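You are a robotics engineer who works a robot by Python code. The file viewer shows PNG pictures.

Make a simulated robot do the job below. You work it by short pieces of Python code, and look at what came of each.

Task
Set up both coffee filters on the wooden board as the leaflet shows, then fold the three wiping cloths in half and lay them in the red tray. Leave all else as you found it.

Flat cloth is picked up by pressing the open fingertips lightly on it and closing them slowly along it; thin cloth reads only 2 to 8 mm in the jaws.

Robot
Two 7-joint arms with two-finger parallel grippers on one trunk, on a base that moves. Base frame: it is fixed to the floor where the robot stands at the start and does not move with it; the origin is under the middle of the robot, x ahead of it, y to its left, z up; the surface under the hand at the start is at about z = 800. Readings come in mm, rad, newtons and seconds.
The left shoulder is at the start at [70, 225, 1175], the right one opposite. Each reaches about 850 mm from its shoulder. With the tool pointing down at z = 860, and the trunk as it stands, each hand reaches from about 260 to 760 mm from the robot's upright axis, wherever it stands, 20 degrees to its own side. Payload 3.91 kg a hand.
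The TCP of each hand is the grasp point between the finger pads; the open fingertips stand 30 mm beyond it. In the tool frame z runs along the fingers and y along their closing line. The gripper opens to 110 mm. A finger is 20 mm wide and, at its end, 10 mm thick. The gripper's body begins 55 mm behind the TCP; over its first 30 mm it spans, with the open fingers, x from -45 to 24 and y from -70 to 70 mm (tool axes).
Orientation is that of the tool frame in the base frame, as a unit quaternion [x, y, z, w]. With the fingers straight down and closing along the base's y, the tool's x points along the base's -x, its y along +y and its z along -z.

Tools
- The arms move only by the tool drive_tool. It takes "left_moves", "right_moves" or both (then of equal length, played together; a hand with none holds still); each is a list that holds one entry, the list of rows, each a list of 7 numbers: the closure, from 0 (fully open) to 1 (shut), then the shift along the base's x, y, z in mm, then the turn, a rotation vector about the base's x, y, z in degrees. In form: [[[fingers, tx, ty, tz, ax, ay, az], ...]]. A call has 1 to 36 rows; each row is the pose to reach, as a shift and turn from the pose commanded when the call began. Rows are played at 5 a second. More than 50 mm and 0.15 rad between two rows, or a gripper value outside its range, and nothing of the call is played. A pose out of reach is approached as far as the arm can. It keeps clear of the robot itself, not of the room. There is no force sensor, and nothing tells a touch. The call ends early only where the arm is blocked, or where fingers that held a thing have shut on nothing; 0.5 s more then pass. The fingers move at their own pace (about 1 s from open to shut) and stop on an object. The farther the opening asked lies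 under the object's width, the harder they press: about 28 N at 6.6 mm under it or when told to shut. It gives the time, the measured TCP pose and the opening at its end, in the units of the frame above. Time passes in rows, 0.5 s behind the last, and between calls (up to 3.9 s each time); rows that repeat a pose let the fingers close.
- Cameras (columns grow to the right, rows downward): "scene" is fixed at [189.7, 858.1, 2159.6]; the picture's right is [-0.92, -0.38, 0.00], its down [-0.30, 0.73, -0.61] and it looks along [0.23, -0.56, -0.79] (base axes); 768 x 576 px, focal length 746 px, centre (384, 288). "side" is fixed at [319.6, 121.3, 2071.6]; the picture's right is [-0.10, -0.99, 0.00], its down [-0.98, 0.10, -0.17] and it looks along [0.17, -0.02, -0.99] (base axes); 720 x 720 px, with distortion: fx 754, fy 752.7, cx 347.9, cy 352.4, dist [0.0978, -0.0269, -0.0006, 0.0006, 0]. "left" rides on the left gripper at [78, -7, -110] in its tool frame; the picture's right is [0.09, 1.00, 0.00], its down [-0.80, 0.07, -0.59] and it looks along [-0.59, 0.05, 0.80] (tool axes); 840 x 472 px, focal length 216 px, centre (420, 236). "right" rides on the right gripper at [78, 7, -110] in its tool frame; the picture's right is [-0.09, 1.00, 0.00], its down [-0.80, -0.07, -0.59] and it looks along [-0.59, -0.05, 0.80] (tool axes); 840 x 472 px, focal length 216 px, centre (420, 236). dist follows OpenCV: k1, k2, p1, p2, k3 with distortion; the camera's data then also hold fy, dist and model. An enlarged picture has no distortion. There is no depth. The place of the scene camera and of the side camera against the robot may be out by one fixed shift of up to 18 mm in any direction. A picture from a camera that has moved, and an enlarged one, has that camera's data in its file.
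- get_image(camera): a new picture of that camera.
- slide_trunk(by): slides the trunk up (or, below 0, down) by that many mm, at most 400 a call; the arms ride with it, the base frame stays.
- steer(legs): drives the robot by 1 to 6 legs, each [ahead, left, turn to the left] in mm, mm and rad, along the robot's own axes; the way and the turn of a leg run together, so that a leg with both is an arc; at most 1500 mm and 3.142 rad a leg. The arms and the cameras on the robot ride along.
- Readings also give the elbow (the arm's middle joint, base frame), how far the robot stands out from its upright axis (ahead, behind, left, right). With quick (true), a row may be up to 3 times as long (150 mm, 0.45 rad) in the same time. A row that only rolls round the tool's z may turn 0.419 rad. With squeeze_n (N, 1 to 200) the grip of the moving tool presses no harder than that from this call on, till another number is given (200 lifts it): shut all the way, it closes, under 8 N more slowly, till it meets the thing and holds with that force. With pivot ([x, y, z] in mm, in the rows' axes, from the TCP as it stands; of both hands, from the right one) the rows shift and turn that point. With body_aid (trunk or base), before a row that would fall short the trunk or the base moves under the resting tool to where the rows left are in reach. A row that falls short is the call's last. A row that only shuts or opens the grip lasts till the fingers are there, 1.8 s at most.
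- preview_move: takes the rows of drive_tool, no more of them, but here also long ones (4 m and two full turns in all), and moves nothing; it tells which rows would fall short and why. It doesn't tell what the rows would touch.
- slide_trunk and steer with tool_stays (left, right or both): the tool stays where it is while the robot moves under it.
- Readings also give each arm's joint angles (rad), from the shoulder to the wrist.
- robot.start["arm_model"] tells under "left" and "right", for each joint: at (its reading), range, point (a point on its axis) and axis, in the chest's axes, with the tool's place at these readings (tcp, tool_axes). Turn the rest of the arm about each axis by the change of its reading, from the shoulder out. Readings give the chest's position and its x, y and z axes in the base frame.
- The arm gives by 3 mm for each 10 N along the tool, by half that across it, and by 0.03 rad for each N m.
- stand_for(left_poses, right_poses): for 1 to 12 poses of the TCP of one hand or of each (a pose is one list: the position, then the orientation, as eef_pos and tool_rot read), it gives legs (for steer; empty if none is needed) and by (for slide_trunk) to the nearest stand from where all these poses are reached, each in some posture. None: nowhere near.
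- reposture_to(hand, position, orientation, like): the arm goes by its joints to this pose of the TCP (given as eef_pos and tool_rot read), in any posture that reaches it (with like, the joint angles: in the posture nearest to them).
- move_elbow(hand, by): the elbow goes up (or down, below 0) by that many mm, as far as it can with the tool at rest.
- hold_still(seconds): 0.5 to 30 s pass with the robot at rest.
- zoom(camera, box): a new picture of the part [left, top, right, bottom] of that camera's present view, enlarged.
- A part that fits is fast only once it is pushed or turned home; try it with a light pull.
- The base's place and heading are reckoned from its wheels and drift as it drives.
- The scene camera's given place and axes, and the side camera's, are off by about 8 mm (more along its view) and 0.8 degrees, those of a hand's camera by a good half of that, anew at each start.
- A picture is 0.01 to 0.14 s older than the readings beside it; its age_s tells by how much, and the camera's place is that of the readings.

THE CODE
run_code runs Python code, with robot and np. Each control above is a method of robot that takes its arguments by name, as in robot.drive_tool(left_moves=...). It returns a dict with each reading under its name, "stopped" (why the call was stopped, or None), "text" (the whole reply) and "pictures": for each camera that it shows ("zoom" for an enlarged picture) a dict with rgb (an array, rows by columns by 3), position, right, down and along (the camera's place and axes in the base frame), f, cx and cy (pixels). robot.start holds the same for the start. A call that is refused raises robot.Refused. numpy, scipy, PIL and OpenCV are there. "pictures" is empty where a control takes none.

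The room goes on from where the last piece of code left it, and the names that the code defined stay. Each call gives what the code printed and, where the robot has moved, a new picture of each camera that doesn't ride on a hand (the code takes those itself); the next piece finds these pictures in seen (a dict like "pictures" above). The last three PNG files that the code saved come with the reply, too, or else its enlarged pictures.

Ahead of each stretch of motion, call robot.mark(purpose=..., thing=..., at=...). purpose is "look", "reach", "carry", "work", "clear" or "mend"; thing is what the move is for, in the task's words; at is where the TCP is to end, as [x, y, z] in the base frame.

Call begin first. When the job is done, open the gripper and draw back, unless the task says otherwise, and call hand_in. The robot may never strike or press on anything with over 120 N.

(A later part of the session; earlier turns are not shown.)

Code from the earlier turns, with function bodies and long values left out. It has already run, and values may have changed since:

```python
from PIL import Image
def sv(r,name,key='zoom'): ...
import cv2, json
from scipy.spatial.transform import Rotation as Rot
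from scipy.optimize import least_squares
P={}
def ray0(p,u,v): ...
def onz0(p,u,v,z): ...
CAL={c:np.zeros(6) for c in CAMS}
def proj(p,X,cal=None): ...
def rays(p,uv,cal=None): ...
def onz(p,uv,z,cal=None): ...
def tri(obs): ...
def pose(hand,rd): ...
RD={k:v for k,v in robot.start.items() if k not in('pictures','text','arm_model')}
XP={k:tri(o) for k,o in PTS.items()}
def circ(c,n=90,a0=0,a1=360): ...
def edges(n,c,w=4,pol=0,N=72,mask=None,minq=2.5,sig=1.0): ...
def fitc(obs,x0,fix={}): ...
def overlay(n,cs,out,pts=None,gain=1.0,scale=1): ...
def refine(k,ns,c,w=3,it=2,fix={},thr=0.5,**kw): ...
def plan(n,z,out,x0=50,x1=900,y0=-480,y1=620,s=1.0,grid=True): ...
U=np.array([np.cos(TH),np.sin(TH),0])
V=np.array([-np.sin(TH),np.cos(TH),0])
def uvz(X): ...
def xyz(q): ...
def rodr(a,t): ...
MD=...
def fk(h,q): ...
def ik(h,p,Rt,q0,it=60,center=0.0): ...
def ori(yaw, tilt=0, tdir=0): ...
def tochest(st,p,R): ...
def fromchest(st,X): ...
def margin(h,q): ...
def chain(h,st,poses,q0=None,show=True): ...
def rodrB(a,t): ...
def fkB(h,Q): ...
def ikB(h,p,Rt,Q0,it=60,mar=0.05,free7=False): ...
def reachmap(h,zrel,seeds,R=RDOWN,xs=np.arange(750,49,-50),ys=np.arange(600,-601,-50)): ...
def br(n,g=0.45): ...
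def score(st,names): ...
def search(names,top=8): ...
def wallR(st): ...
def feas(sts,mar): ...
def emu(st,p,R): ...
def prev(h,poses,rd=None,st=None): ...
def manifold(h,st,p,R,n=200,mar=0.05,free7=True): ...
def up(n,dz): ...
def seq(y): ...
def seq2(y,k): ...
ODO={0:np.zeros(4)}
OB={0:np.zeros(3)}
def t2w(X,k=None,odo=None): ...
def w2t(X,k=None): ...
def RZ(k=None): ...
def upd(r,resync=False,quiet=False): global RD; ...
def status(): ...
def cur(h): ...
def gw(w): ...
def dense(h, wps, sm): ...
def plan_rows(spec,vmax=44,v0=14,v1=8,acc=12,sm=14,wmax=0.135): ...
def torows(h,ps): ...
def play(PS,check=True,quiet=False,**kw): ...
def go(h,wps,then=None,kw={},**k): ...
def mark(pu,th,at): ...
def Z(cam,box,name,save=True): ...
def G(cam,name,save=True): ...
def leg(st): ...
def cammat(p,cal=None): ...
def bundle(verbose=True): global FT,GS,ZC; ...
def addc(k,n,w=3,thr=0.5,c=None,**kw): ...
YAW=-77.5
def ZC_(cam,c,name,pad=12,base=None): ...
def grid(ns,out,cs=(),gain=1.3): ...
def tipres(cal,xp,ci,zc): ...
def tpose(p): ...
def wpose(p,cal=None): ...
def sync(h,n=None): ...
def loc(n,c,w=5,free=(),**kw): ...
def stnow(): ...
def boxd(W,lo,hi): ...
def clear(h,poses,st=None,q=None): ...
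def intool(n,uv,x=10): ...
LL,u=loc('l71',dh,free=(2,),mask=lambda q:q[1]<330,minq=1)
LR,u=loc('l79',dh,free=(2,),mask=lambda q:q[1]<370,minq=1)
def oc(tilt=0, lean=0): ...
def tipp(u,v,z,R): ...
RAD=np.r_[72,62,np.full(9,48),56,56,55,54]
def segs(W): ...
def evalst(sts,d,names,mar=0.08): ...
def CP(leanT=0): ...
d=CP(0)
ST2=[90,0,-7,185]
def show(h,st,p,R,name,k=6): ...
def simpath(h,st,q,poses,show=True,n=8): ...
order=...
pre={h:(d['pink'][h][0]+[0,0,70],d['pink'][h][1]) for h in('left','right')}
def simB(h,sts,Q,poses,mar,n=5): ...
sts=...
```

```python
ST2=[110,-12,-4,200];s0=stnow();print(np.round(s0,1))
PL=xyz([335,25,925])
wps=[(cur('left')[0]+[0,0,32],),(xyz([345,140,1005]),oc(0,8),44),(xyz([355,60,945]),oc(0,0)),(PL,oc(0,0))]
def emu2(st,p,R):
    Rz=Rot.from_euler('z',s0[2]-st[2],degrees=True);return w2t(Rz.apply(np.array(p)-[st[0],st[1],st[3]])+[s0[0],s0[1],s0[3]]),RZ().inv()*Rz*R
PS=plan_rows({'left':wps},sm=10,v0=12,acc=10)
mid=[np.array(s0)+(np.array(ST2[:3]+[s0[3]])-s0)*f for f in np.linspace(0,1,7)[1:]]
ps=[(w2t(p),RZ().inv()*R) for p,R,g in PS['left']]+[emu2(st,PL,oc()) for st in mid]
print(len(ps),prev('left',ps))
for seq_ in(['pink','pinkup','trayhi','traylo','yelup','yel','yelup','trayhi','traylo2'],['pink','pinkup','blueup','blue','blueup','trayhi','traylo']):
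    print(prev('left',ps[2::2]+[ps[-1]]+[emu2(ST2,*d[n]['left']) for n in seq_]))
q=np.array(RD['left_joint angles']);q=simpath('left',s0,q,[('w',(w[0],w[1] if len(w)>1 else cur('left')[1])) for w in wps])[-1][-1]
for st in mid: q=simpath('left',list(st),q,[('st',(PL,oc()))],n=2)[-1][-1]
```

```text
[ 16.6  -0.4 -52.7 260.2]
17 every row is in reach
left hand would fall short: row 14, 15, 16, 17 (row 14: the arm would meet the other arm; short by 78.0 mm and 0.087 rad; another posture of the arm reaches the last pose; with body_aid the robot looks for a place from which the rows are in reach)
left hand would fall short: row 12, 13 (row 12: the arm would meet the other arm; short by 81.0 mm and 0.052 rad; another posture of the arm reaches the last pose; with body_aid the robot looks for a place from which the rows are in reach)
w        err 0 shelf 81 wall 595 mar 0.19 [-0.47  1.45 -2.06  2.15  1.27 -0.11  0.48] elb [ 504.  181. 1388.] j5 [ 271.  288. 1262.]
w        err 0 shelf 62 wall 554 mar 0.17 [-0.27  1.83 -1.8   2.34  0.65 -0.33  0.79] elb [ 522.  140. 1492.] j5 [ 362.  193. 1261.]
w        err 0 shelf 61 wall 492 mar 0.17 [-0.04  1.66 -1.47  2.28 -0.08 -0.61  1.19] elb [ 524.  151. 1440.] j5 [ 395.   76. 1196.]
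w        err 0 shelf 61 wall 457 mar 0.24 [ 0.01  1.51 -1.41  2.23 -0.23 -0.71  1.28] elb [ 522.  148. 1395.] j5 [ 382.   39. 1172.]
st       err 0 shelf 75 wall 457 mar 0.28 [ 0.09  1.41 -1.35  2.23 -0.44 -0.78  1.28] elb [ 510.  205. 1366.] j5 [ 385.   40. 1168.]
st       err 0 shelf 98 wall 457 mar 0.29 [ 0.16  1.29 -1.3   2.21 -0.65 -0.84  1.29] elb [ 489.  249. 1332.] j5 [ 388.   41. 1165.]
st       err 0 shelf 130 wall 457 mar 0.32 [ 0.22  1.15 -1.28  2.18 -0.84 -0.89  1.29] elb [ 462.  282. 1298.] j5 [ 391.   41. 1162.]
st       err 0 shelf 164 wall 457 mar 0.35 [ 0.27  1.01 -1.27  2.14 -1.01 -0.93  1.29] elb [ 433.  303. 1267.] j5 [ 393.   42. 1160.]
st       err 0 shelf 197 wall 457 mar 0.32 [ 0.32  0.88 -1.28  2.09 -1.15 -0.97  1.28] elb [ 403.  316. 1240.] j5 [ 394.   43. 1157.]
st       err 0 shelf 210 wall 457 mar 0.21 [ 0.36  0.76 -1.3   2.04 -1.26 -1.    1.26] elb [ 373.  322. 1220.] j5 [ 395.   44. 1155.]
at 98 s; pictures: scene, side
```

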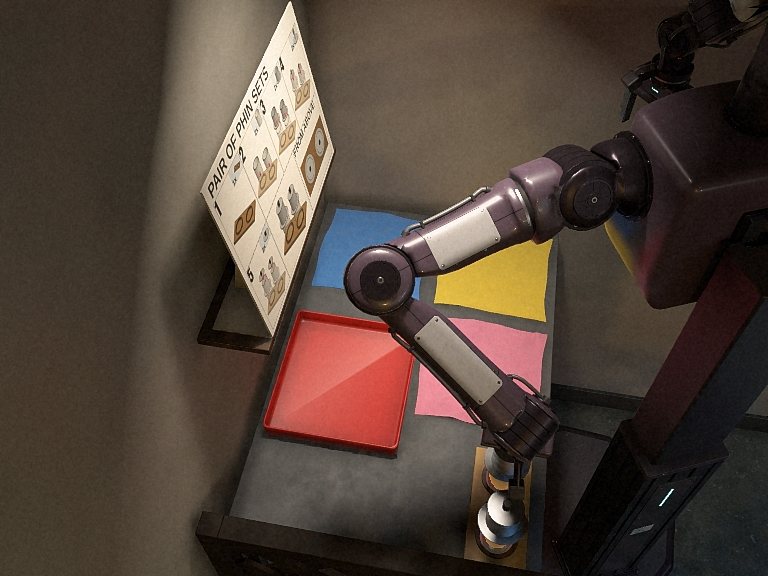

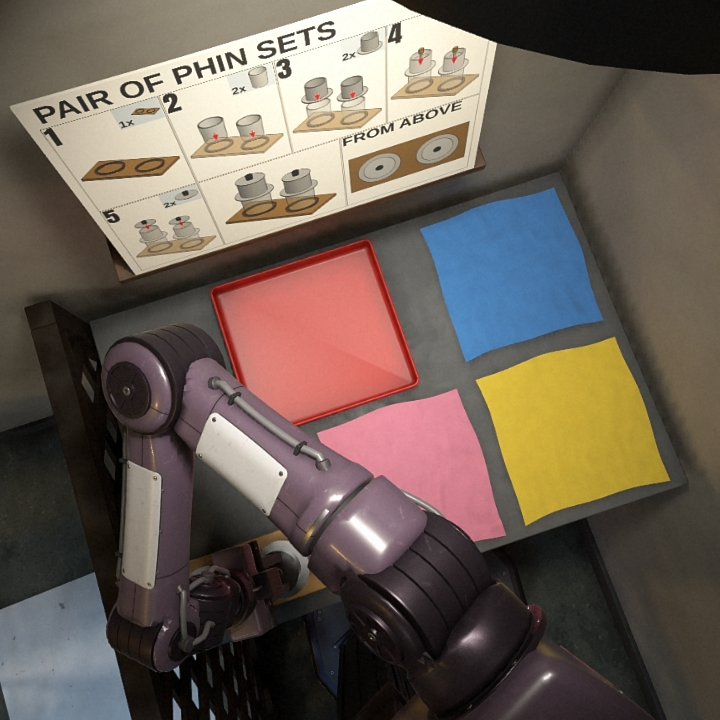

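```python
mark('clear','second lid',PL)
r=play(PS)
Z('scene',[440,410,560,570],'c31',save=False)
if r and not r['stopped']:
    mark('reach','pink cloth',PL)
    print(leg(ST2))
    r=robot.steer(legs=[leg(ST2)],tool_stays='left')
    X0=t2w(np.array(r['robot x, y, heading'][:2]+[0.]))
    STAND=2;OB[2]=np.array(r['robot x, y, heading'][:2]+[0.]);ODO[2]=np.array([X0[0]-OB[2][0],X0[1]-OB[2][1],ODO[1][2]*0.3,0.]);upd(r,resync=True);print(r['stopped'],np.round(stnow(),1))
G('left','l80',save=False);grid(['c31','l80'],'a.png',[LL,LR])
```

```text
t 100.6 stopped None chest [22.0, -4.3, 1432.3] base [19.6, -3.9, -0.94]
  left world [322.1  97.5 925.5] uvz [335.6  25.5 925.5] lag [0.5 0.6 0.5] [-0.14 -0.18 -0.28] w 43.7 q [-0.02, 1.52, -1.41, 2.24, -0.18, -0.72, 1.25] elb [ 523.  147. 1398.]
  right world [ 164.  -311.3 1265.5] uvz [  92.7 -339.4 1265.5] lag [-0.3 -0.6  0. ] [ 0.   0.  -0.1] w 110.0 q [2.7, 0.3, -2.3, 2.31, -0.65, 0.62, -1.55] elb [-168. -319. 1690.]
[86.78444009044452, 37.024923929817035, 0.8523397158971445]
t 107.6 stopped None chest [114.3, -12.8, 1432.5] base [108.6, -15.3, -0.075]
  left world [322.9  97.2 926.2] uvz [336.3  25.  926.2] lag [0. 0. 0.] [0. 0. 0.] w 43.7 q [0.35, 0.77, -1.29, 2.05, -1.26, -1.01, 1.27] elb [ 373.  323. 1219.]
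  right world [ 437.6 -107.1 1265.4] uvz [ 404.  -199.2 1265.4] lag [0. 0. 0.] [0. 0. 0.] w 110.0 q [2.7, 0.3, -2.3, 2.31, -0.65, 0.62, -1.54] elb [ 216. -380. 1691.]
None [109.4 -12.1  -4.2 260.5]
at 108 s; pictures: scene, side, a.png
```

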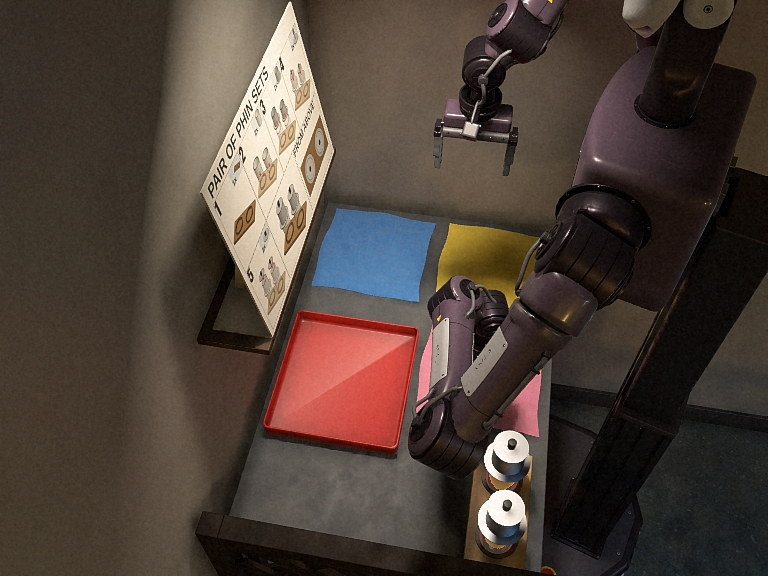

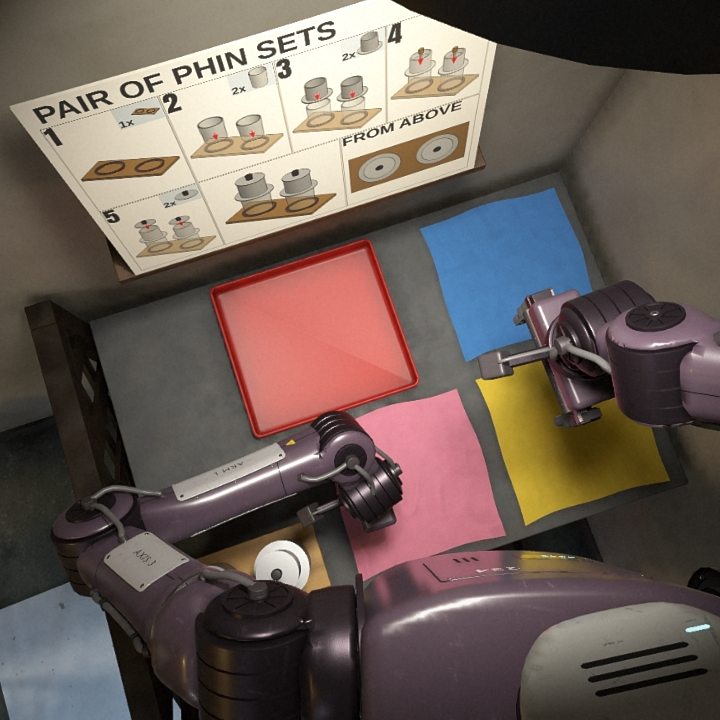

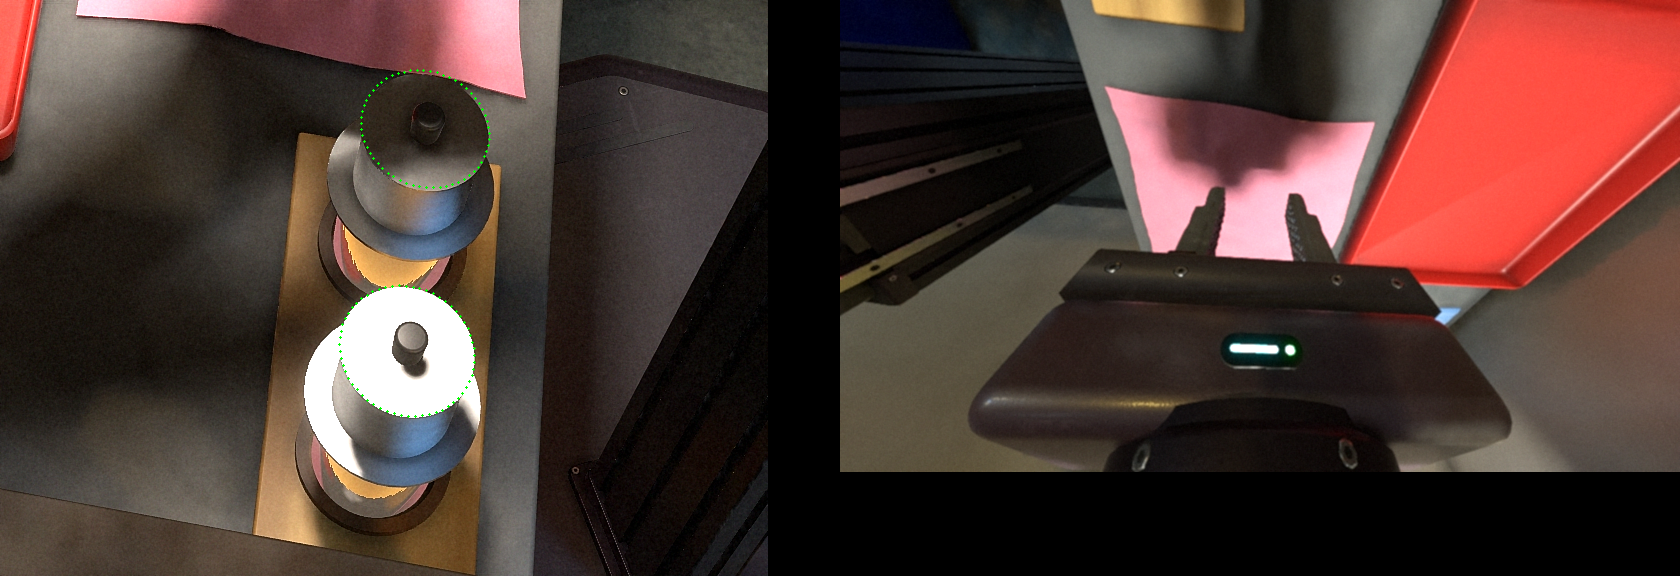

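```python
Z('left',[240,0,560,150],'l81',save=False);G('right','r10',save=False);Z('right',[290,40,570,230],'r11',save=False);Z('side',[330,330,690,590],'s18',save=False)
names_=[k for k in XP if k[:3] in('pin','yel','blu')]
a=[overlay(n,[],None,pts=proj(P[n],np.array([XP[k] for k in names_])),gain=1.2) for n in('l81','r11','r10')]
for i,n in enumerate('abc'): Image.fromarray(a[i]).save(n+'.png')
print(uvz(onz('s15',[(127,666)],802.5)).round(1),onz('s15',[(127,666)],802.5),tri([('s15',(127,666)),('c31',(525,98))]))
```

```text
[[196.5  78.5 802.5]] [[174.88300586 119.15096675 802.5       ]] [174.7318671  119.11151015 803.22780304]
at 108 s; pictures: a.png, b.png, c.png
```

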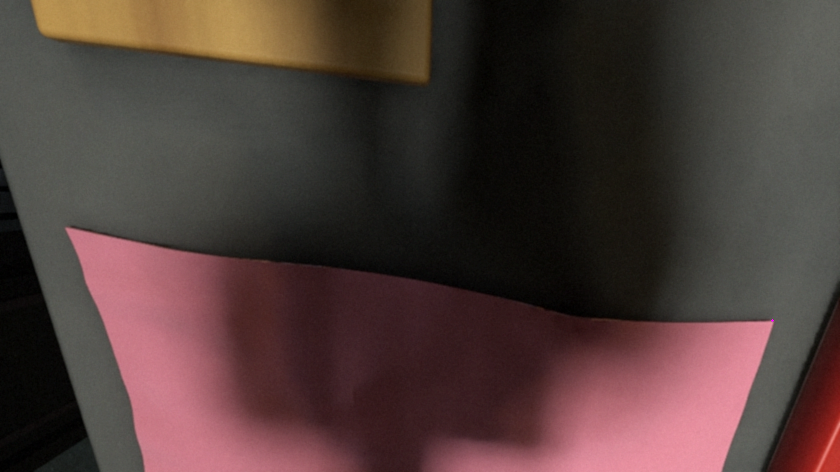

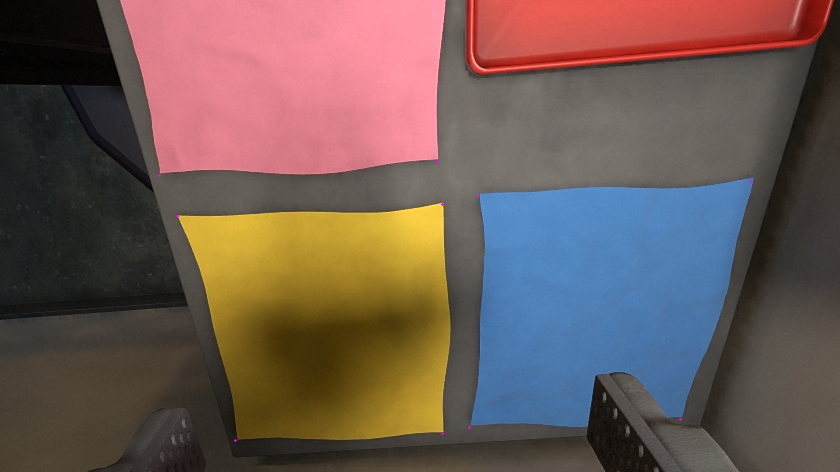

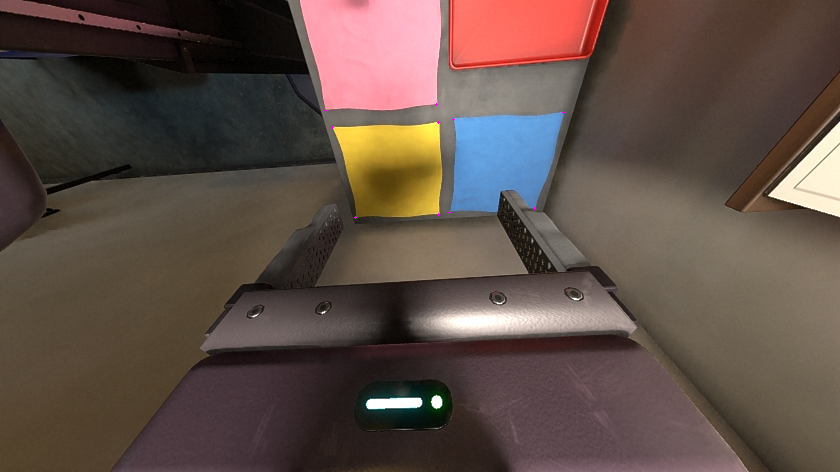

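```python
XP['pinkNL']=np.array([174.8,119.1,803.])
ob=[('l81','pinkNL',(66,227)),('l81','pinkFL',(773,321)),('r11','pinkNR',(160,174)),('r11','pinkFR',(438,159)),('r11','yelNL',(178,216)),('r11','yelFL',(443,203)),('r11','yelNR',(237,438)),('r11','yelFR',(443,432)),('r11','blueNL',(480,194)),('r11','blueFL',(753,178)),('r11','blueNR',(472,425))]
def f(x):
    cal=dict(CAL);od=dict(ODO);od[2]=np.r_[x,0];cal['odo']=od
    return np.concatenate([(onz(n,[uv],XP[k][2],cal)[0]-XP[k])[:2] for n,k,uv in ob])
s=least_squares(f,ODO[2][:3]);print(ODO[2],s.x.round(2),s.fun.round(1));ODO[2]=np.r_[s.x,0]
for k in XP:
    if k[:3] in('pin','yel','blu'): print(k,uvz(XP[k]).round(1))
status();st=stnow();print(np.round(st,1));st[3]=200
qR=np.array(RD['right_joint angles'])
for tgt,seed in(((322,-142,900),[-0.12,0.35,-1.01,2.04,0.66,-1.71,1.62]),((322,-200,900),[-0.1,0.1,-0.6,2.04,0.5,-1.71,1.4]),((380,-220,920),[-0.1,0.0,-0.4,2.04,0.5,-1.71,1.4])):
    Q,e,_=ikB('right',*tochest(st,xyz(tgt),oc()),np.array([seed]),it=40,mar=0.1);q1=Q[0];print(tgt,q1.round(2),e.round(1))
    for s_ in np.linspace(0,1,9):
        t,R,pts,_=fk('right',qR+(q1-qR)*s_);W=uvz(fromchest(st,pts));S=segs(W[None])[0]
        print('   tcp',uvz(fromchest(st,t)).round(0),'elb',W[3].round(0),'j5',W[4].round(0),'wall %.0f shelf %.0f'%((S[:,1]-RAD+486).min(),(boxd(S,[657,-231,1205],[760,228,1530])-RAD).min()))
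```

```text
[-0.53971068  1.96498556  0.30676929  0.        ] [-0.95  1.19  0.12] [ 0.7 -1.4  0.6 -1.9 -0.6 -0.3 -0.3 -0.2 -0.4 -0.7 -0.5 -0.2  0.2  3.3
 -0.8  0.2  0.2 -0.  -0.4 -0.3  1.2  1.5]
pinkFL [447.9  71.5 801.2]
pinkFR [ 443.9 -177.8  803.1]
blueNL [ 481.5 -208.4  804.3]
blueFL [ 732.5 -213.6  801. ]
blueFR [ 728.  -463.   801.6]
yelNL [ 196.  -206.1  802.8]
pinkNR [ 191.5 -171.1  805.2]
yelFR [ 443.4 -462.8  802.9]
blueNR [ 475.9 -455.2  804.8]
yelNR [ 190.5 -455.6  803.8]
yelFL [ 447.9 -213.5  803.2]
pinkNL [196.4  78.4 803. ]
t 107.6 stopped None chest [114.3, -12.8, 1432.5] base [108.6, -15.3, -0.075]
  left world [322.8  95.8 926.2] uvz [335.9  23.6 926.2] lag [0. 0. 0.] [0. 0. 0.] w 43.7 q [0.35, 0.77, -1.29, 2.05, -1.26, -1.01, 1.27] elb [ 374.  321. 1219.]
  right world [ 436.9 -108.9 1265.4] uvz [ 402.9 -200.9 1265.4] lag [0. 0. 0.] [0. 0. 0.] w 110.0 q [2.7, 0.3, -2.3, 2.31, -0.65, 0.62, -1.54] elb [ 214. -381. 1691.]
[109.  -12.9  -4.4 260.5]
(322, -142, 900) [-0.16  0.37 -1.04  2.03  0.69 -1.64  1.67] [0.]
   tcp [ 399. -201. 1207.] elb [ 213. -381. 1631.] j5 [ 355. -203. 1458.] wall 33 shelf 205
   tcp [ 398.  -84. 1167.] elb [ 289. -405. 1569.] j5 [ 370. -184. 1408.] wall 9 shelf 207
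   tcp [ 391.   24. 1178.] elb [ 341. -422. 1483.] j5 [ 376. -166. 1362.] wall -8 shelf 220
   tcp [ 411.   90. 1222.] elb [ 361. -430. 1385.] j5 [ 375. -152. 1320.] wall -16 shelf 226
   tcp [ 464.   96. 1253.] elb [ 347. -428. 1286.] j5 [ 370. -144. 1279.] wall -14 shelf 231
   tcp [ 523.   47. 1225.] elb [ 302. -417. 1197.] j5 [ 360. -140. 1235.] wall -3 shelf 225
   tcp [ 538.  -29. 1129.] elb [ 230. -399. 1130.] j5 [ 340. -141. 1186.] wall 15 shelf 221
   tcp [ 471. -100. 1001.] elb [ 141. -375. 1092.] j5 [ 304. -145. 1134.] wall 39 shelf 239
   tcp [ 322. -142.  900.] elb [  45. -351. 1088.] j5 [ 248. -149. 1084.] wall 63 shelf 300
(322, -200, 900) [-0.35  0.37 -0.74  2.1   0.55 -1.61  1.54] [0.]
   tcp [ 399. -201. 1207.] elb [ 213. -381. 1631.] j5 [ 355. -203. 1458.] wall 33 shelf 205
   tcp [ 388.  -76. 1168.] elb [ 294. -406. 1564.] j5 [ 366. -178. 1408.] wall 8 shelf 213
   tcp [ 372.   38. 1189.] elb [ 345. -423. 1472.] j5 [ 368. -158. 1368.] wall -9 shelf 231
   tcp [ 390.  104. 1251.] elb [ 362. -429. 1367.] j5 [ 367. -145. 1334.] wall -15 shelf 234
   tcp [ 453.  101. 1295.] elb [ 340. -425. 1263.] j5 [ 366. -143. 1300.] wall -11 shelf 235
   tcp [ 528.   36. 1269.] elb [ 283. -411. 1174.] j5 [ 362. -149. 1258.] wall 3 shelf 220
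   tcp [ 554.  -58. 1160.] elb [ 200. -389. 1112.] j5 [ 347. -163. 1205.] wall 25 shelf 210
   tcp [ 485. -145. 1014.] elb [ 100. -364. 1086.] j5 [ 311. -180. 1145.] wall 50 shelf 227
   tcp [ 322. -200.  900.] elb [-1.000e+00 -3.380e+02  1.099e+03] j5 [ 247. -198. 1087.] wall 76 shelf 300
(380, -220, 920) [-0.23  0.25 -0.62  2.03  0.44 -1.72  1.49] [0.]
   tcp [ 399. -201. 1207.] elb [ 213. -381. 1631.] j5 [ 355. -203. 1458.] wall 33 shelf 205
   tcp [ 395.  -73. 1172.] elb [ 293. -401. 1569.] j5 [ 366. -172. 1413.] wall 13 shelf 212
   tcp [ 382.   46. 1199.] elb [ 347. -414. 1482.] j5 [ 368. -147. 1380.] wall 0 shelf 229
   tcp [ 402.  115. 1270.] elb [ 368. -417. 1381.] j5 [ 370. -133. 1355.] wall -3 shelf 231
   tcp [ 469.  109. 1328.] elb [ 355. -411. 1279.] j5 [ 377. -131. 1329.] wall 3 shelf 224
   tcp [ 553.   37. 1312.] elb [ 308. -396. 1188.] j5 [ 384. -141. 1293.] wall 18 shelf 202
   tcp [ 592.  -67. 1207.] elb [ 233. -373. 1120.] j5 [ 383. -162. 1241.] wall 41 shelf 178
   tcp [ 536. -162. 1051.] elb [ 140. -345. 1083.] j5 [ 361. -188. 1172.] wall 69 shelf 178
   tcp [ 380. -220.  920.] elb [  40. -316. 1082.] j5 [ 306. -214. 1099.] wall 98 shelf 239
at 108 s; pictures: none, as the robot has not moved
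```

```python
pre={h:(d['pink'][h][0]+[0,0,60],d['pink'][h][1]) for h in('left','right')}
for z in(200,230,260):
    st[3]=z;print('trunk',z)
    res=simpath('right',st,qR.copy(),[('pre',pre['right'])]+[(n,d[n]['right']) for n in('pink','pinkup','trayhi','traylo')]+[('out',(tipp(540,-90,930,oc(20)),oc(20)))])
    if z==200: qo=res[-1][-1]
st[3]=200
def jpath(h,st,q0,q1,n=9):
    t0_=fromchest(st,fk(h,q0)[0]);t1_=fromchest(st,fk(h,q1)[0])
    for s_ in np.linspace(0,1,n):
        t,R,pts,_=fk(h,q0+(q1-q0)*s_);W=uvz(fromchest(st,pts));S=segs(W[None])[0];T=fromchest(st,t);e=(t1_-t0_)/np.linalg.norm(t1_-t0_);dv=np.linalg.norm(np.cross(T-t0_,e))
        H=uvz(fromchest(st,t+np.array([[0,55,30],[0,-55,30],[100,0,-120],[-45,70,-70],[-45,-70,-70],[24,70,-70],[24,-70,-70]])@R.T))
        print('   tcp',uvz(T).round(0),'dev %.0f'%dv,'elb',W[3].round(0),'j5',W[4].round(0),'wall %.0f shelf %.0f'%((S[:,1]-RAD+486).min(),(boxd(S,[657,-231,1205],[760,228,1530])-RAD).min()),'hand box',H.min(0).round(0),H.max(0).round(0))
Q,e,_=ikB('right',*tochest(st,xyz([330,-395,900]),oc(0,3)),np.array([[-0.25,0.03,0.1,2.0,0.1,-1.7,1.05]]),it=40,mar=0.1);print(Q[0].round(2),e);jpath('right',st,qo,Q[0])
```

```text
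trunk 200
pre      err 0 shelf 188 wall 41 mar 0.03 [ 1.66 -0.18 -2.53  2.01 -0.62 -0.27 -1.44] elb [ 405. -295. 1383.] j5 [ 340. -137. 1153.]
pink     err 0 shelf 189 wall 95 mar 0.03 [ 1.41 -0.09 -2.54  1.81 -0.66 -0.35 -1.62] elb [ 396. -319. 1310.] j5 [ 346. -141. 1091.]
pinkup   err 0 shelf 203 wall 66 mar 0.06 [ 1.78  0.02 -2.3   2.08 -0.83 -0.18 -1.51] elb [ 392. -348. 1423.] j5 [ 373. -139. 1229.]
trayhi   err 0 shelf 46 wall 75 mar 0.03 [ 1.52 -0.37 -2.4   0.98 -0.66 -0.11 -1.9 ] elb [ 402. -235. 1345.] j5 [ 560.  -69. 1174.]
traylo   err 0 shelf 61 wall 171 mar 0.04 [ 1.33 -0.35 -2.53  1.18 -0.57 -0.46 -1.78] elb [ 393. -242. 1292.] j5 [ 466.  -73. 1073.]
out      err 0 shelf 141 wall 114 mar 0.07 [ 1.7  -0.15 -2.28  1.64 -0.81 -0.26 -1.66] elb [ 403. -300. 1399.] j5 [ 458.  -92. 1211.]
trunk 230
pre      err 0 shelf 191 wall 42 mar 0.03 [ 1.53 -0.13 -2.53  1.91 -0.65 -0.32 -1.53] elb [ 402. -310. 1374.] j5 [ 343. -139. 1152.]
pink     err 0 shelf 196 wall 90 mar 0.03 [ 1.31 -0.07 -2.54  1.71 -0.65 -0.37 -1.71] elb [ 386. -324. 1309.] j5 [ 347. -144. 1091.]
pinkup   err 0 shelf 211 wall 61 mar 0.06 [ 1.66  0.03 -2.32  2.   -0.85 -0.25 -1.57] elb [ 394. -353. 1418.] j5 [ 378. -140. 1228.]
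trayhi   err 0 shelf 44 wall 71 mar 0.03 [ 1.4  -0.37 -2.38  0.86 -0.65 -0.15 -2.  ] elb [ 398. -233. 1343.] j5 [ 562.  -71. 1175.]
traylo   err 0 shelf 59 wall 170 mar 0.04 [ 1.21 -0.33 -2.51  1.05 -0.53 -0.48 -1.9 ] elb [ 382. -244. 1289.] j5 [ 466.  -77. 1072.]
out      err 0 shelf 137 wall 107 mar 0.09 [ 1.58 -0.13 -2.26  1.57 -0.82 -0.33 -1.75] elb [ 404. -307. 1393.] j5 [ 463.  -94. 1212.]
trunk 260
pre      err 0 shelf 195 wall 43 mar 0.03 [ 1.41 -0.09 -2.53  1.81 -0.66 -0.35 -1.62] elb [ 396. -319. 1370.] j5 [ 346. -141. 1151.]
pink     err 0 shelf 206 wall 89 mar 0.03 [ 1.21 -0.05 -2.54  1.6  -0.63 -0.38 -1.79] elb [ 375. -325. 1311.] j5 [ 347. -146. 1091.]
pinkup   err 0 shelf 217 wall 58 mar 0.05 [ 1.56  0.04 -2.33  1.92 -0.84 -0.3  -1.64] elb [ 393. -356. 1416.] j5 [ 382. -142. 1227.]
trayhi   err 0 shelf 42 wall 68 mar 0.03 [ 1.27 -0.37 -2.33  0.72 -0.64 -0.19 -2.14] elb [ 388. -229. 1338.] j5 [ 564.  -74. 1175.]
traylo   err 0 shelf 57 wall 169 mar 0.05 [ 1.07 -0.3  -2.47  0.91 -0.47 -0.49 -2.06] elb [ 366. -245. 1285.] j5 [ 465.  -83. 1071.]
out      err 0 shelf 133 wall 97 mar 0.13 [ 1.44 -0.09 -2.21  1.48 -0.83 -0.41 -1.88] elb [ 398. -317. 1382.] j5 [ 468.  -99. 1211.]
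[-0.44  0.02  0.09  2.06  0.12 -1.6   1.08] [3.46738336e-13]
   tcp [530. -90. 958.] dev 0 elb [ 403. -300. 1399.] j5 [ 458.  -92. 1211.] wall 114 shelf 143 hand box [ 440. -135.  911.] [ 592.   10. 1071.]
   tcp [460.  81. 992.] dev 153 elb [ 401. -302. 1325.] j5 [ 415.  -37. 1220.] wall 112 shelf 186 hand box [361. -16. 963.] [ 517.  119. 1146.]
   tcp [ 442.  181. 1092.] dev 245 elb [ 380. -301. 1254.] j5 [ 396.  -16. 1249.] wall 113 shelf 205 hand box [ 346.   75. 1047.] [ 482.  240. 1230.]
   tcp [ 487.  191. 1192.] dev 274 elb [ 344. -296. 1190.] j5 [ 402.  -29. 1274.] wall 118 shelf 199 hand box [ 410.   53. 1131.] [ 515.  239. 1288.]
   tcp [ 563.  117. 1233.] dev 256 elb [ 292. -289. 1137.] j5 [ 419.  -73. 1275.] wall 125 shelf 170 hand box [ 455.  -35. 1177.] [ 615.  145. 1335.]
   tcp [ 618.  -12. 1192.] dev 215 elb [ 228. -279. 1098.] j5 [ 429. -138. 1244.] wall 135 shelf 134 hand box [ 500. -111. 1161.] [ 673.   42. 1283.]
   tcp [ 604. -160. 1089.] dev 165 elb [ 154. -268. 1075.] j5 [ 411. -213. 1189.] wall 146 shelf 130 hand box [ 449. -245. 1056.] [ 626.  -99. 1183.]
   tcp [ 502. -294.  974.] dev 99 elb [  76. -257. 1073.] j5 [ 355. -286. 1129.] wall 138 shelf 191 hand box [ 393. -374.  930.] [ 551. -219. 1071.]
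   tcp [ 330. -395.  900.] dev 0 elb [  -2. -246. 1092.] j5 [ 264. -350. 1086.] wall 47 shelf 325 hand box [ 260. -436.  870.] [ 400. -289. 1015.]
at 108 s; pictures: none, as the robot has not moved
```

```python
def outline(n,col,z=802.5,box=(150,780,-490,120),s=2):
    us=np.arange(box[0],box[1],1/s);vs=np.arange(box[2],box[3],1/s);UU,VV=np.meshgrid(us,vs,indexing='ij')
    uv=proj(P[n],xyz(np.c_[UU.ravel(),VV.ravel(),np.full(UU.size,z)])).astype(np.float32)-0.5
    im=cv2.remap(P[n]['rgb'],uv[:,0].reshape(UU.shape),uv[:,1].reshape(UU.shape),cv2.INTER_LINEAR);hsv=cv2.cvtColor(im,cv2.COLOR_RGB2HSV).astype(int);H_,S_,V_=hsv[...,0],hsv[...,1],hsv[...,2]
    m={'pink':(H_>160)&(H_<178)&(S_>60)&(S_<165),'yel':(H_>18)&(H_<32)&(S_>130),'blue':(H_>98)&(H_<115)&(S_>90)}[col]&(V_>40)
    m=cv2.morphologyEx(m.astype(np.uint8),cv2.MORPH_OPEN,np.ones((3,3)));k,lab,stt,_=cv2.connectedComponentsWithStats(m);m=lab==1+stt[1:,4].argmax()
    return us,vs,m,im
def midline(n,col,vv):
    us,vs,m,_=outline(n,col)
    for v in vv:
        c=m[:,np.abs(vs-v).argmin()]
        if c.any(): print(col,n,'v',v,'near %.1f far %.1f mid %.1f'%(us[c].min(),us[c].max(),(us[c].min()+us[c].max())/2))
    um=(us[m.any(1)].min()+us[m.any(1)].max())/2;c=m[np.abs(us-um).argmin()];print('   side edges at mid',vs[c].min(),vs[c].max())
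midline('c14','yel',[-220,-240,-335,-415,-445]);midline('s14','blue',[-220,-240,-335,-415,-445]);midline('s15','pink',[65,40,-50,-140,-165])
RZ180=lambda a:Rot.from_rotvec([0,0,np.radians(a)])
def ocr(tilt=0,lean=0): return Rot.from_rotvec(np.radians(-tilt)*V)*Rot.from_rotvec(np.radians(-lean)*U)*ori(YAW-180)
st=stnow();st[3]=200
seqR=[('a',(xyz([390,-195,1100]),ori(YAW-60))),('b',(xyz([360,-175,990]),ori(YAW-120))),('pre',(xyz([325,-145,866]),ocr())),('pink',(tipp(325,-145,800,ocr()),ocr())),('up',(tipp(385,-145,940,ocr(4)),ocr(4))),('hi',(tipp(715,-72,915,ocr(30)),ocr(30))),('lo',(tipp(600,-72,812,ocr(32)),ocr(32))),('out',(tipp(540,-90,900,ocr(20)),ocr(20)))]
res=simpath('right',st,qR.copy(),seqR)
show('right',st,*seqR[-1][1],'out')
```

```text
yel c14 v -220 near 197.5 far 448.0 mid 322.8
yel c14 v -240 near 200.5 far 447.5 mid 324.0
yel c14 v -335 near 199.0 far 453.0 mid 326.0
yel c14 v -415 near 196.5 far 443.5 mid 320.0
yel c14 v -445 near 192.0 far 443.0 mid 317.5
   side edges at mid -465.0 -211.0
blue s14 v -220 near 483.0 far 732.5 mid 607.8
blue s14 v -240 near 486.5 far 732.5 mid 609.5
blue s14 v -335 near 484.5 far 738.0 mid 611.2
blue s14 v -415 near 482.0 far 729.0 mid 605.5
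blue s14 v -445 near 477.5 far 727.5 mid 602.5
   side edges at mid -467.5 -212.0
pink s15 v 65 near 198.5 far 448.0 mid 323.2
pink s15 v 40 near 202.0 far 448.0 mid 325.0
pink s15 v -50 near 199.5 far 453.5 mid 326.5
pink s15 v -140 near 196.0 far 443.5 mid 319.8
pink s15 v -165 near 385.0 far 443.5 mid 414.2
   side edges at mid -158.5 72.5
a        err 0 shelf 206 wall 31 mar 0.19 [ 2.33  0.21 -2.32  2.3  -0.7   0.25 -0.48] elb [ 305. -383. 1568.] j5 [ 371. -196. 1363.]
b        err 0 shelf 217 wall 32 mar 0.21 [ 1.91  0.11 -2.36  2.19 -0.77 -0.1   0.56] elb [ 374. -372. 1461.] j5 [ 367. -175. 1255.]
pre      err 0 shelf 224 wall 44 mar 0.18 [ 1.42  0.05 -2.39  1.91 -0.81 -0.39  1.47] elb [ 387. -359. 1315.] j5 [ 353. -148. 1125.]
pink     err 0 shelf 226 wall 56 mar 0.13 [ 1.34  0.03 -2.44  1.8  -0.75 -0.4   1.41] elb [ 384. -351. 1290.] j5 [ 354. -150. 1089.]
up       err 0 shelf 219 wall 35 mar 0.15 [ 1.69  0.13 -2.2   2.07 -0.96 -0.24  1.55] elb [ 385. -379. 1397.] j5 [ 382. -145. 1233.]
hi       err 0 shelf 31 wall 45 mar 0.06 [ 1.46 -0.34 -2.31  0.88 -0.69 -0.13  1.1 ] elb [ 401. -243. 1328.] j5 [ 575.  -76. 1174.]
lo       err 0 shelf 47 wall 153 mar 0.08 [ 1.29 -0.27 -2.44  1.15 -0.57 -0.49  1.22] elb [ 391. -261. 1280.] j5 [ 477.  -84. 1072.]
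out      err 0 shelf 138 wall 101 mar 0.15 [ 1.55 -0.1  -2.23  1.57 -0.84 -0.35  1.36] elb [ 403. -313. 1356.] j5 [ 464.  -95. 1181.]
out 115
    [ 1.79 -0.36 -2.52  1.6  -0.57 -0.17  1.66] elb [ 401. -240. 1417.] shelf 151 wall 174
    [ 1.55 -0.1  -2.22  1.56 -0.85 -0.36  1.35] elb [ 402. -315. 1354.] shelf 138 wall 99
    [ 1.2   0.1  -1.81  1.52 -1.09 -0.66  1.02] elb [ 369. -363. 1260.] shelf 122 wall 51
    [ 0.94  0.16 -1.49  1.49 -1.18 -0.89  0.78] elb [ 330. -368. 1197.] shelf 118 wall 46
    [ 0.67  0.15 -1.18  1.49 -1.18 -1.13  0.49] elb [ 283. -353. 1143.] shelf 126 wall 61
    [ 0.08 -0.17 -0.88  1.53  1.03 -1.29 -2.02] elb [ 161. -218. 1081.] shelf 162 wall 196
at 108 s; pictures: none, as the robot has not moved
```

```python
_=simpath('right',[2.4,2.9,0,2.6],MD['right']['at'].copy(),[('first',(np.array([335,-70,1007.]),ori(-72.5)))],n=13);print('actual q [2.53, 0.4, -2.13, 2.3, -0.9, 0.57, -1.61] elb [164 -372 1400]')
mark('reach','pink cloth',xyz([325,40,831]))
r=robot.slide_trunk(by=-60);upd(r,resync=True);sync('left');sync('right')
_dense0=dense
def dense(h,wps,sm):
    ps,rv,gs,R=_dense0(h,wps,sm)
    for i in range(1,len(rv)):
        n=np.linalg.norm(rv[i])
        if n>2:
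            alt=rv[i]*(1-2*np.pi/n)
            if np.linalg.norm(alt-rv[i-1])<np.linalg.norm(rv[i]-rv[i-1]): rv[i]=alt
    return ps,rv,gs,R
W0=44
specR=[(xyz([390,-170,1095]),ori(YAW-65),90),(xyz([355,-150,975]),ori(YAW-130),65),(xyz([320,-146,875]),ori(YAW-179.9),W0),(xyz([320,-146,848]),ori(YAW-179.9),W0)]
pl=uvz(cur('left')[0]);print(pl)
specL=[(xyz(pl+(np.array([325,40,848])-pl)*f),oc(),W0) for f in(0.3,0.6,0.9,1)]
PS=plan_rows({'left':specL,'right':specR},wmax=0.24,sm=12,vmax=42);print(len(PS['right']))
print(robot.preview_move(left_moves=[torows('left',PS['left'])],right_moves=[torows('right',PS['right'])])['text'])
_=clear('right',PS['right'][1::2])
```

```text
first    err 0 shelf 193 wall 46 mar 0.10 [ 2.53  0.4  -2.15  2.29 -0.89  0.57 -1.62] elb [ 167. -368. 1401.] j5 [ 272. -143. 1260.]
actual q [2.53, 0.4, -2.13, 2.3, -0.9, 0.57, -1.61] elb [164 -372 1400]
t 108.9 stopped None chest [113.3, -13.0, 1372.8] base [108.5, -15.3, -0.075]
  left world [322.5  95.7 866.4] uvz [335.6  23.6 866.4] lag [0. 0. 0.] [0. 0. 0.] w 43.7 q [0.35, 0.77, -1.29, 2.05, -1.26, -1.01, 1.27] elb [ 374.  321. 1160.]
  right world [ 436.  -109.1 1206. ] uvz [ 402.  -200.9 1206. ] lag [0. 0. 0.] [0. 0. 0.] w 110.0 q [2.7, 0.3, -2.3, 2.31, -0.65, 0.62, -1.54] elb [ 215. -380. 1631.]
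sync left [ 0.3 -0.8  0. ] [-0.06 -0.01 -0.  ]
sync right [-0.4 -0.2 -0.1] [-0.06 -0.03  0.01]
[335.69445378  22.70468534 866.40628263]
18
right hand would fall short: row 17, 18 (row 17: joint 3, 7 at its end (1 is at the shoulder); short by 5.0 mm and 1.658 rad; another posture of the arm reaches the last pose; with body_aid the robot looks for a place from which the rows are in reach)
[ 399. -195. 1185.] err 0 shelf 208 wall 33 elb [ 236. -378. 1621.] j5 [ 361. -197. 1439.] [ 2.62  0.26 -2.29  2.3  -0.66  0.55 -1.31]
[ 395. -183. 1143.] err 0 shelf 212 wall 37 elb [ 276. -374. 1597.] j5 [ 366. -186. 1402.] [ 2.47  0.21 -2.27  2.3  -0.69  0.4  -0.85]
[ 390. -171. 1099.] err 0 shelf 217 wall 44 elb [ 316. -367. 1564.] j5 [ 371. -173. 1361.] [ 2.3   0.15 -2.26  2.27 -0.72  0.26 -0.37]
[ 377. -163. 1051.] err 0 shelf 229 wall 51 elb [ 350. -360. 1522.] j5 [ 370. -163. 1315.] [ 2.13  0.09 -2.28  2.24 -0.75  0.1   0.09]
[ 363. -155. 1002.] err 0 shelf 232 wall 57 elb [ 376. -354. 1471.] j5 [ 367. -154. 1267.] [ 1.95  0.05 -2.31  2.18 -0.78 -0.05  0.54]
[ 347. -149.  952.] err 0 shelf 217 wall 60 elb [ 391. -351. 1415.] j5 [ 361. -148. 1216.] [ 1.75  0.02 -2.35  2.1  -0.8  -0.19  0.96]
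[ 330. -147.  904.] err 0 shelf 216 wall 58 elb [ 393. -353. 1360.] j5 [ 353. -147. 1165.] [ 1.57  0.02 -2.39  2.01 -0.81 -0.31  1.31]
[ 321. -146.  870.] err 0 shelf 220 wall 57 elb [ 389. -354. 1323.] j5 [ 348. -148. 1129.] [ 1.45  0.03 -2.41  1.93 -0.79 -0.38  1.48]
[ 320. -146.  848.] err 0 shelf 220 wall 61 elb [ 387. -350. 1307.] j5 [ 348. -149. 1107.] [ 1.4   0.02 -2.44  1.86 -0.76 -0.39  1.46]
at 109 s; pictures: scene, side
```

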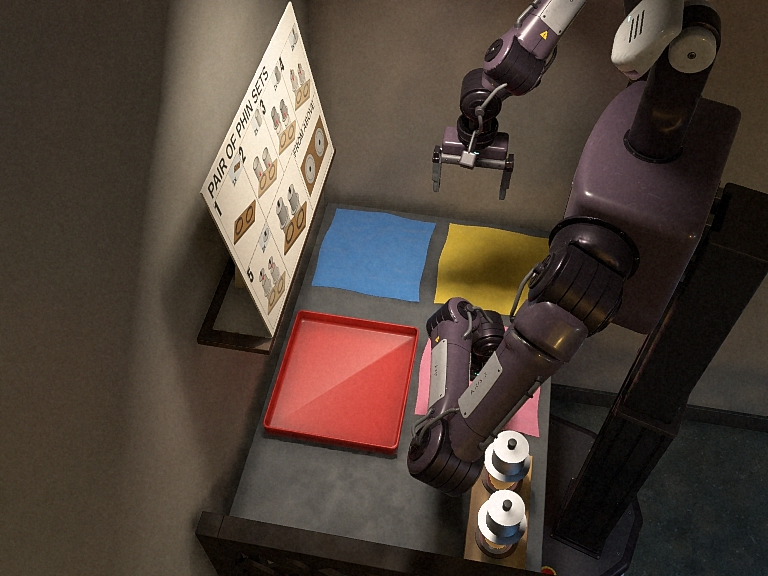

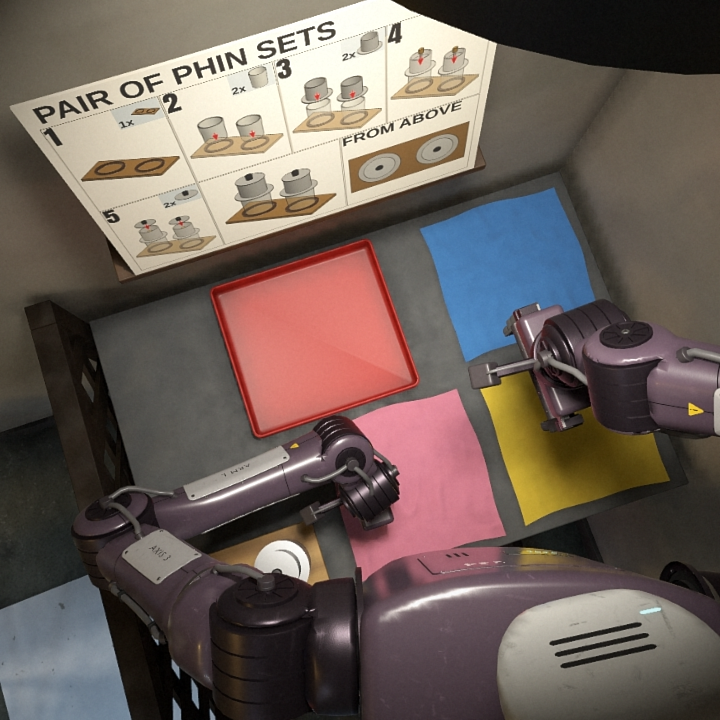

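```python
_torows0=torows
def torows(h,ps):
    rows=_torows0(h,ps);last=np.zeros(3)
    for r_ in rows:
        v=np.array(r_[4:]);n=np.linalg.norm(v)
        if n>100:
            alt=v*(1-360/n)
            if np.linalg.norm(alt-last)<np.linalg.norm(v-last): v=alt
        r_[4:]=[float(x) for x in v];last=v
    return rows
r=play(PS,quick=True)
if r:
    G('left','l82',save=False);G('right','r12',save=False);Z('left',[200,20,640,260],'l83',save=False);Z('right',[200,20,640,260],'r13',save=False)
    print(uvz(wpose(P['l82'])[0]).round(1),uvz(wpose(P['r12'])[0]).round(1))
    line=xyz(np.array([[325+(v-40)/186*5,v,802.5] for v in range(-180,80,6)]))
    Image.fromarray(np.vstack([overlay(n,[],None,pts=proj(P[n],np.vstack([line]+[XP[k] for k in XP if k[:4]=='pink']))) for n in('l83','r13')])).save('a.png')
```

```text
t 112.9 stopped None chest [113.9, -12.4, 1373.0] base [108.5, -15.3, -0.075]
  left world [308.8 110.3 847.5] uvz [325.3  40.9 847.5] lag [ 0.1  0.9 -0.5] [-0.16 -0.02 -0.29] w 43.7 q [0.32, 0.84, -1.35, 2.04, -1.04, -1.01, 1.09] elb [ 366.  340. 1171.]
  right world [344.3 -73.  847. ] uvz [ 320.3 -145.8  847. ] lag [ 0.3  0.3 -1. ] [-0.25  0.05  0.12] w 46.0 q [1.22, 0.2, -2.24, 1.85, -0.94, -0.52, 1.3] elb [ 356. -393. 1261.]
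[325.6  39.9 847.6] [ 319.9 -144.8  846.8]
at 113 s; pictures: scene, side, a.png
```

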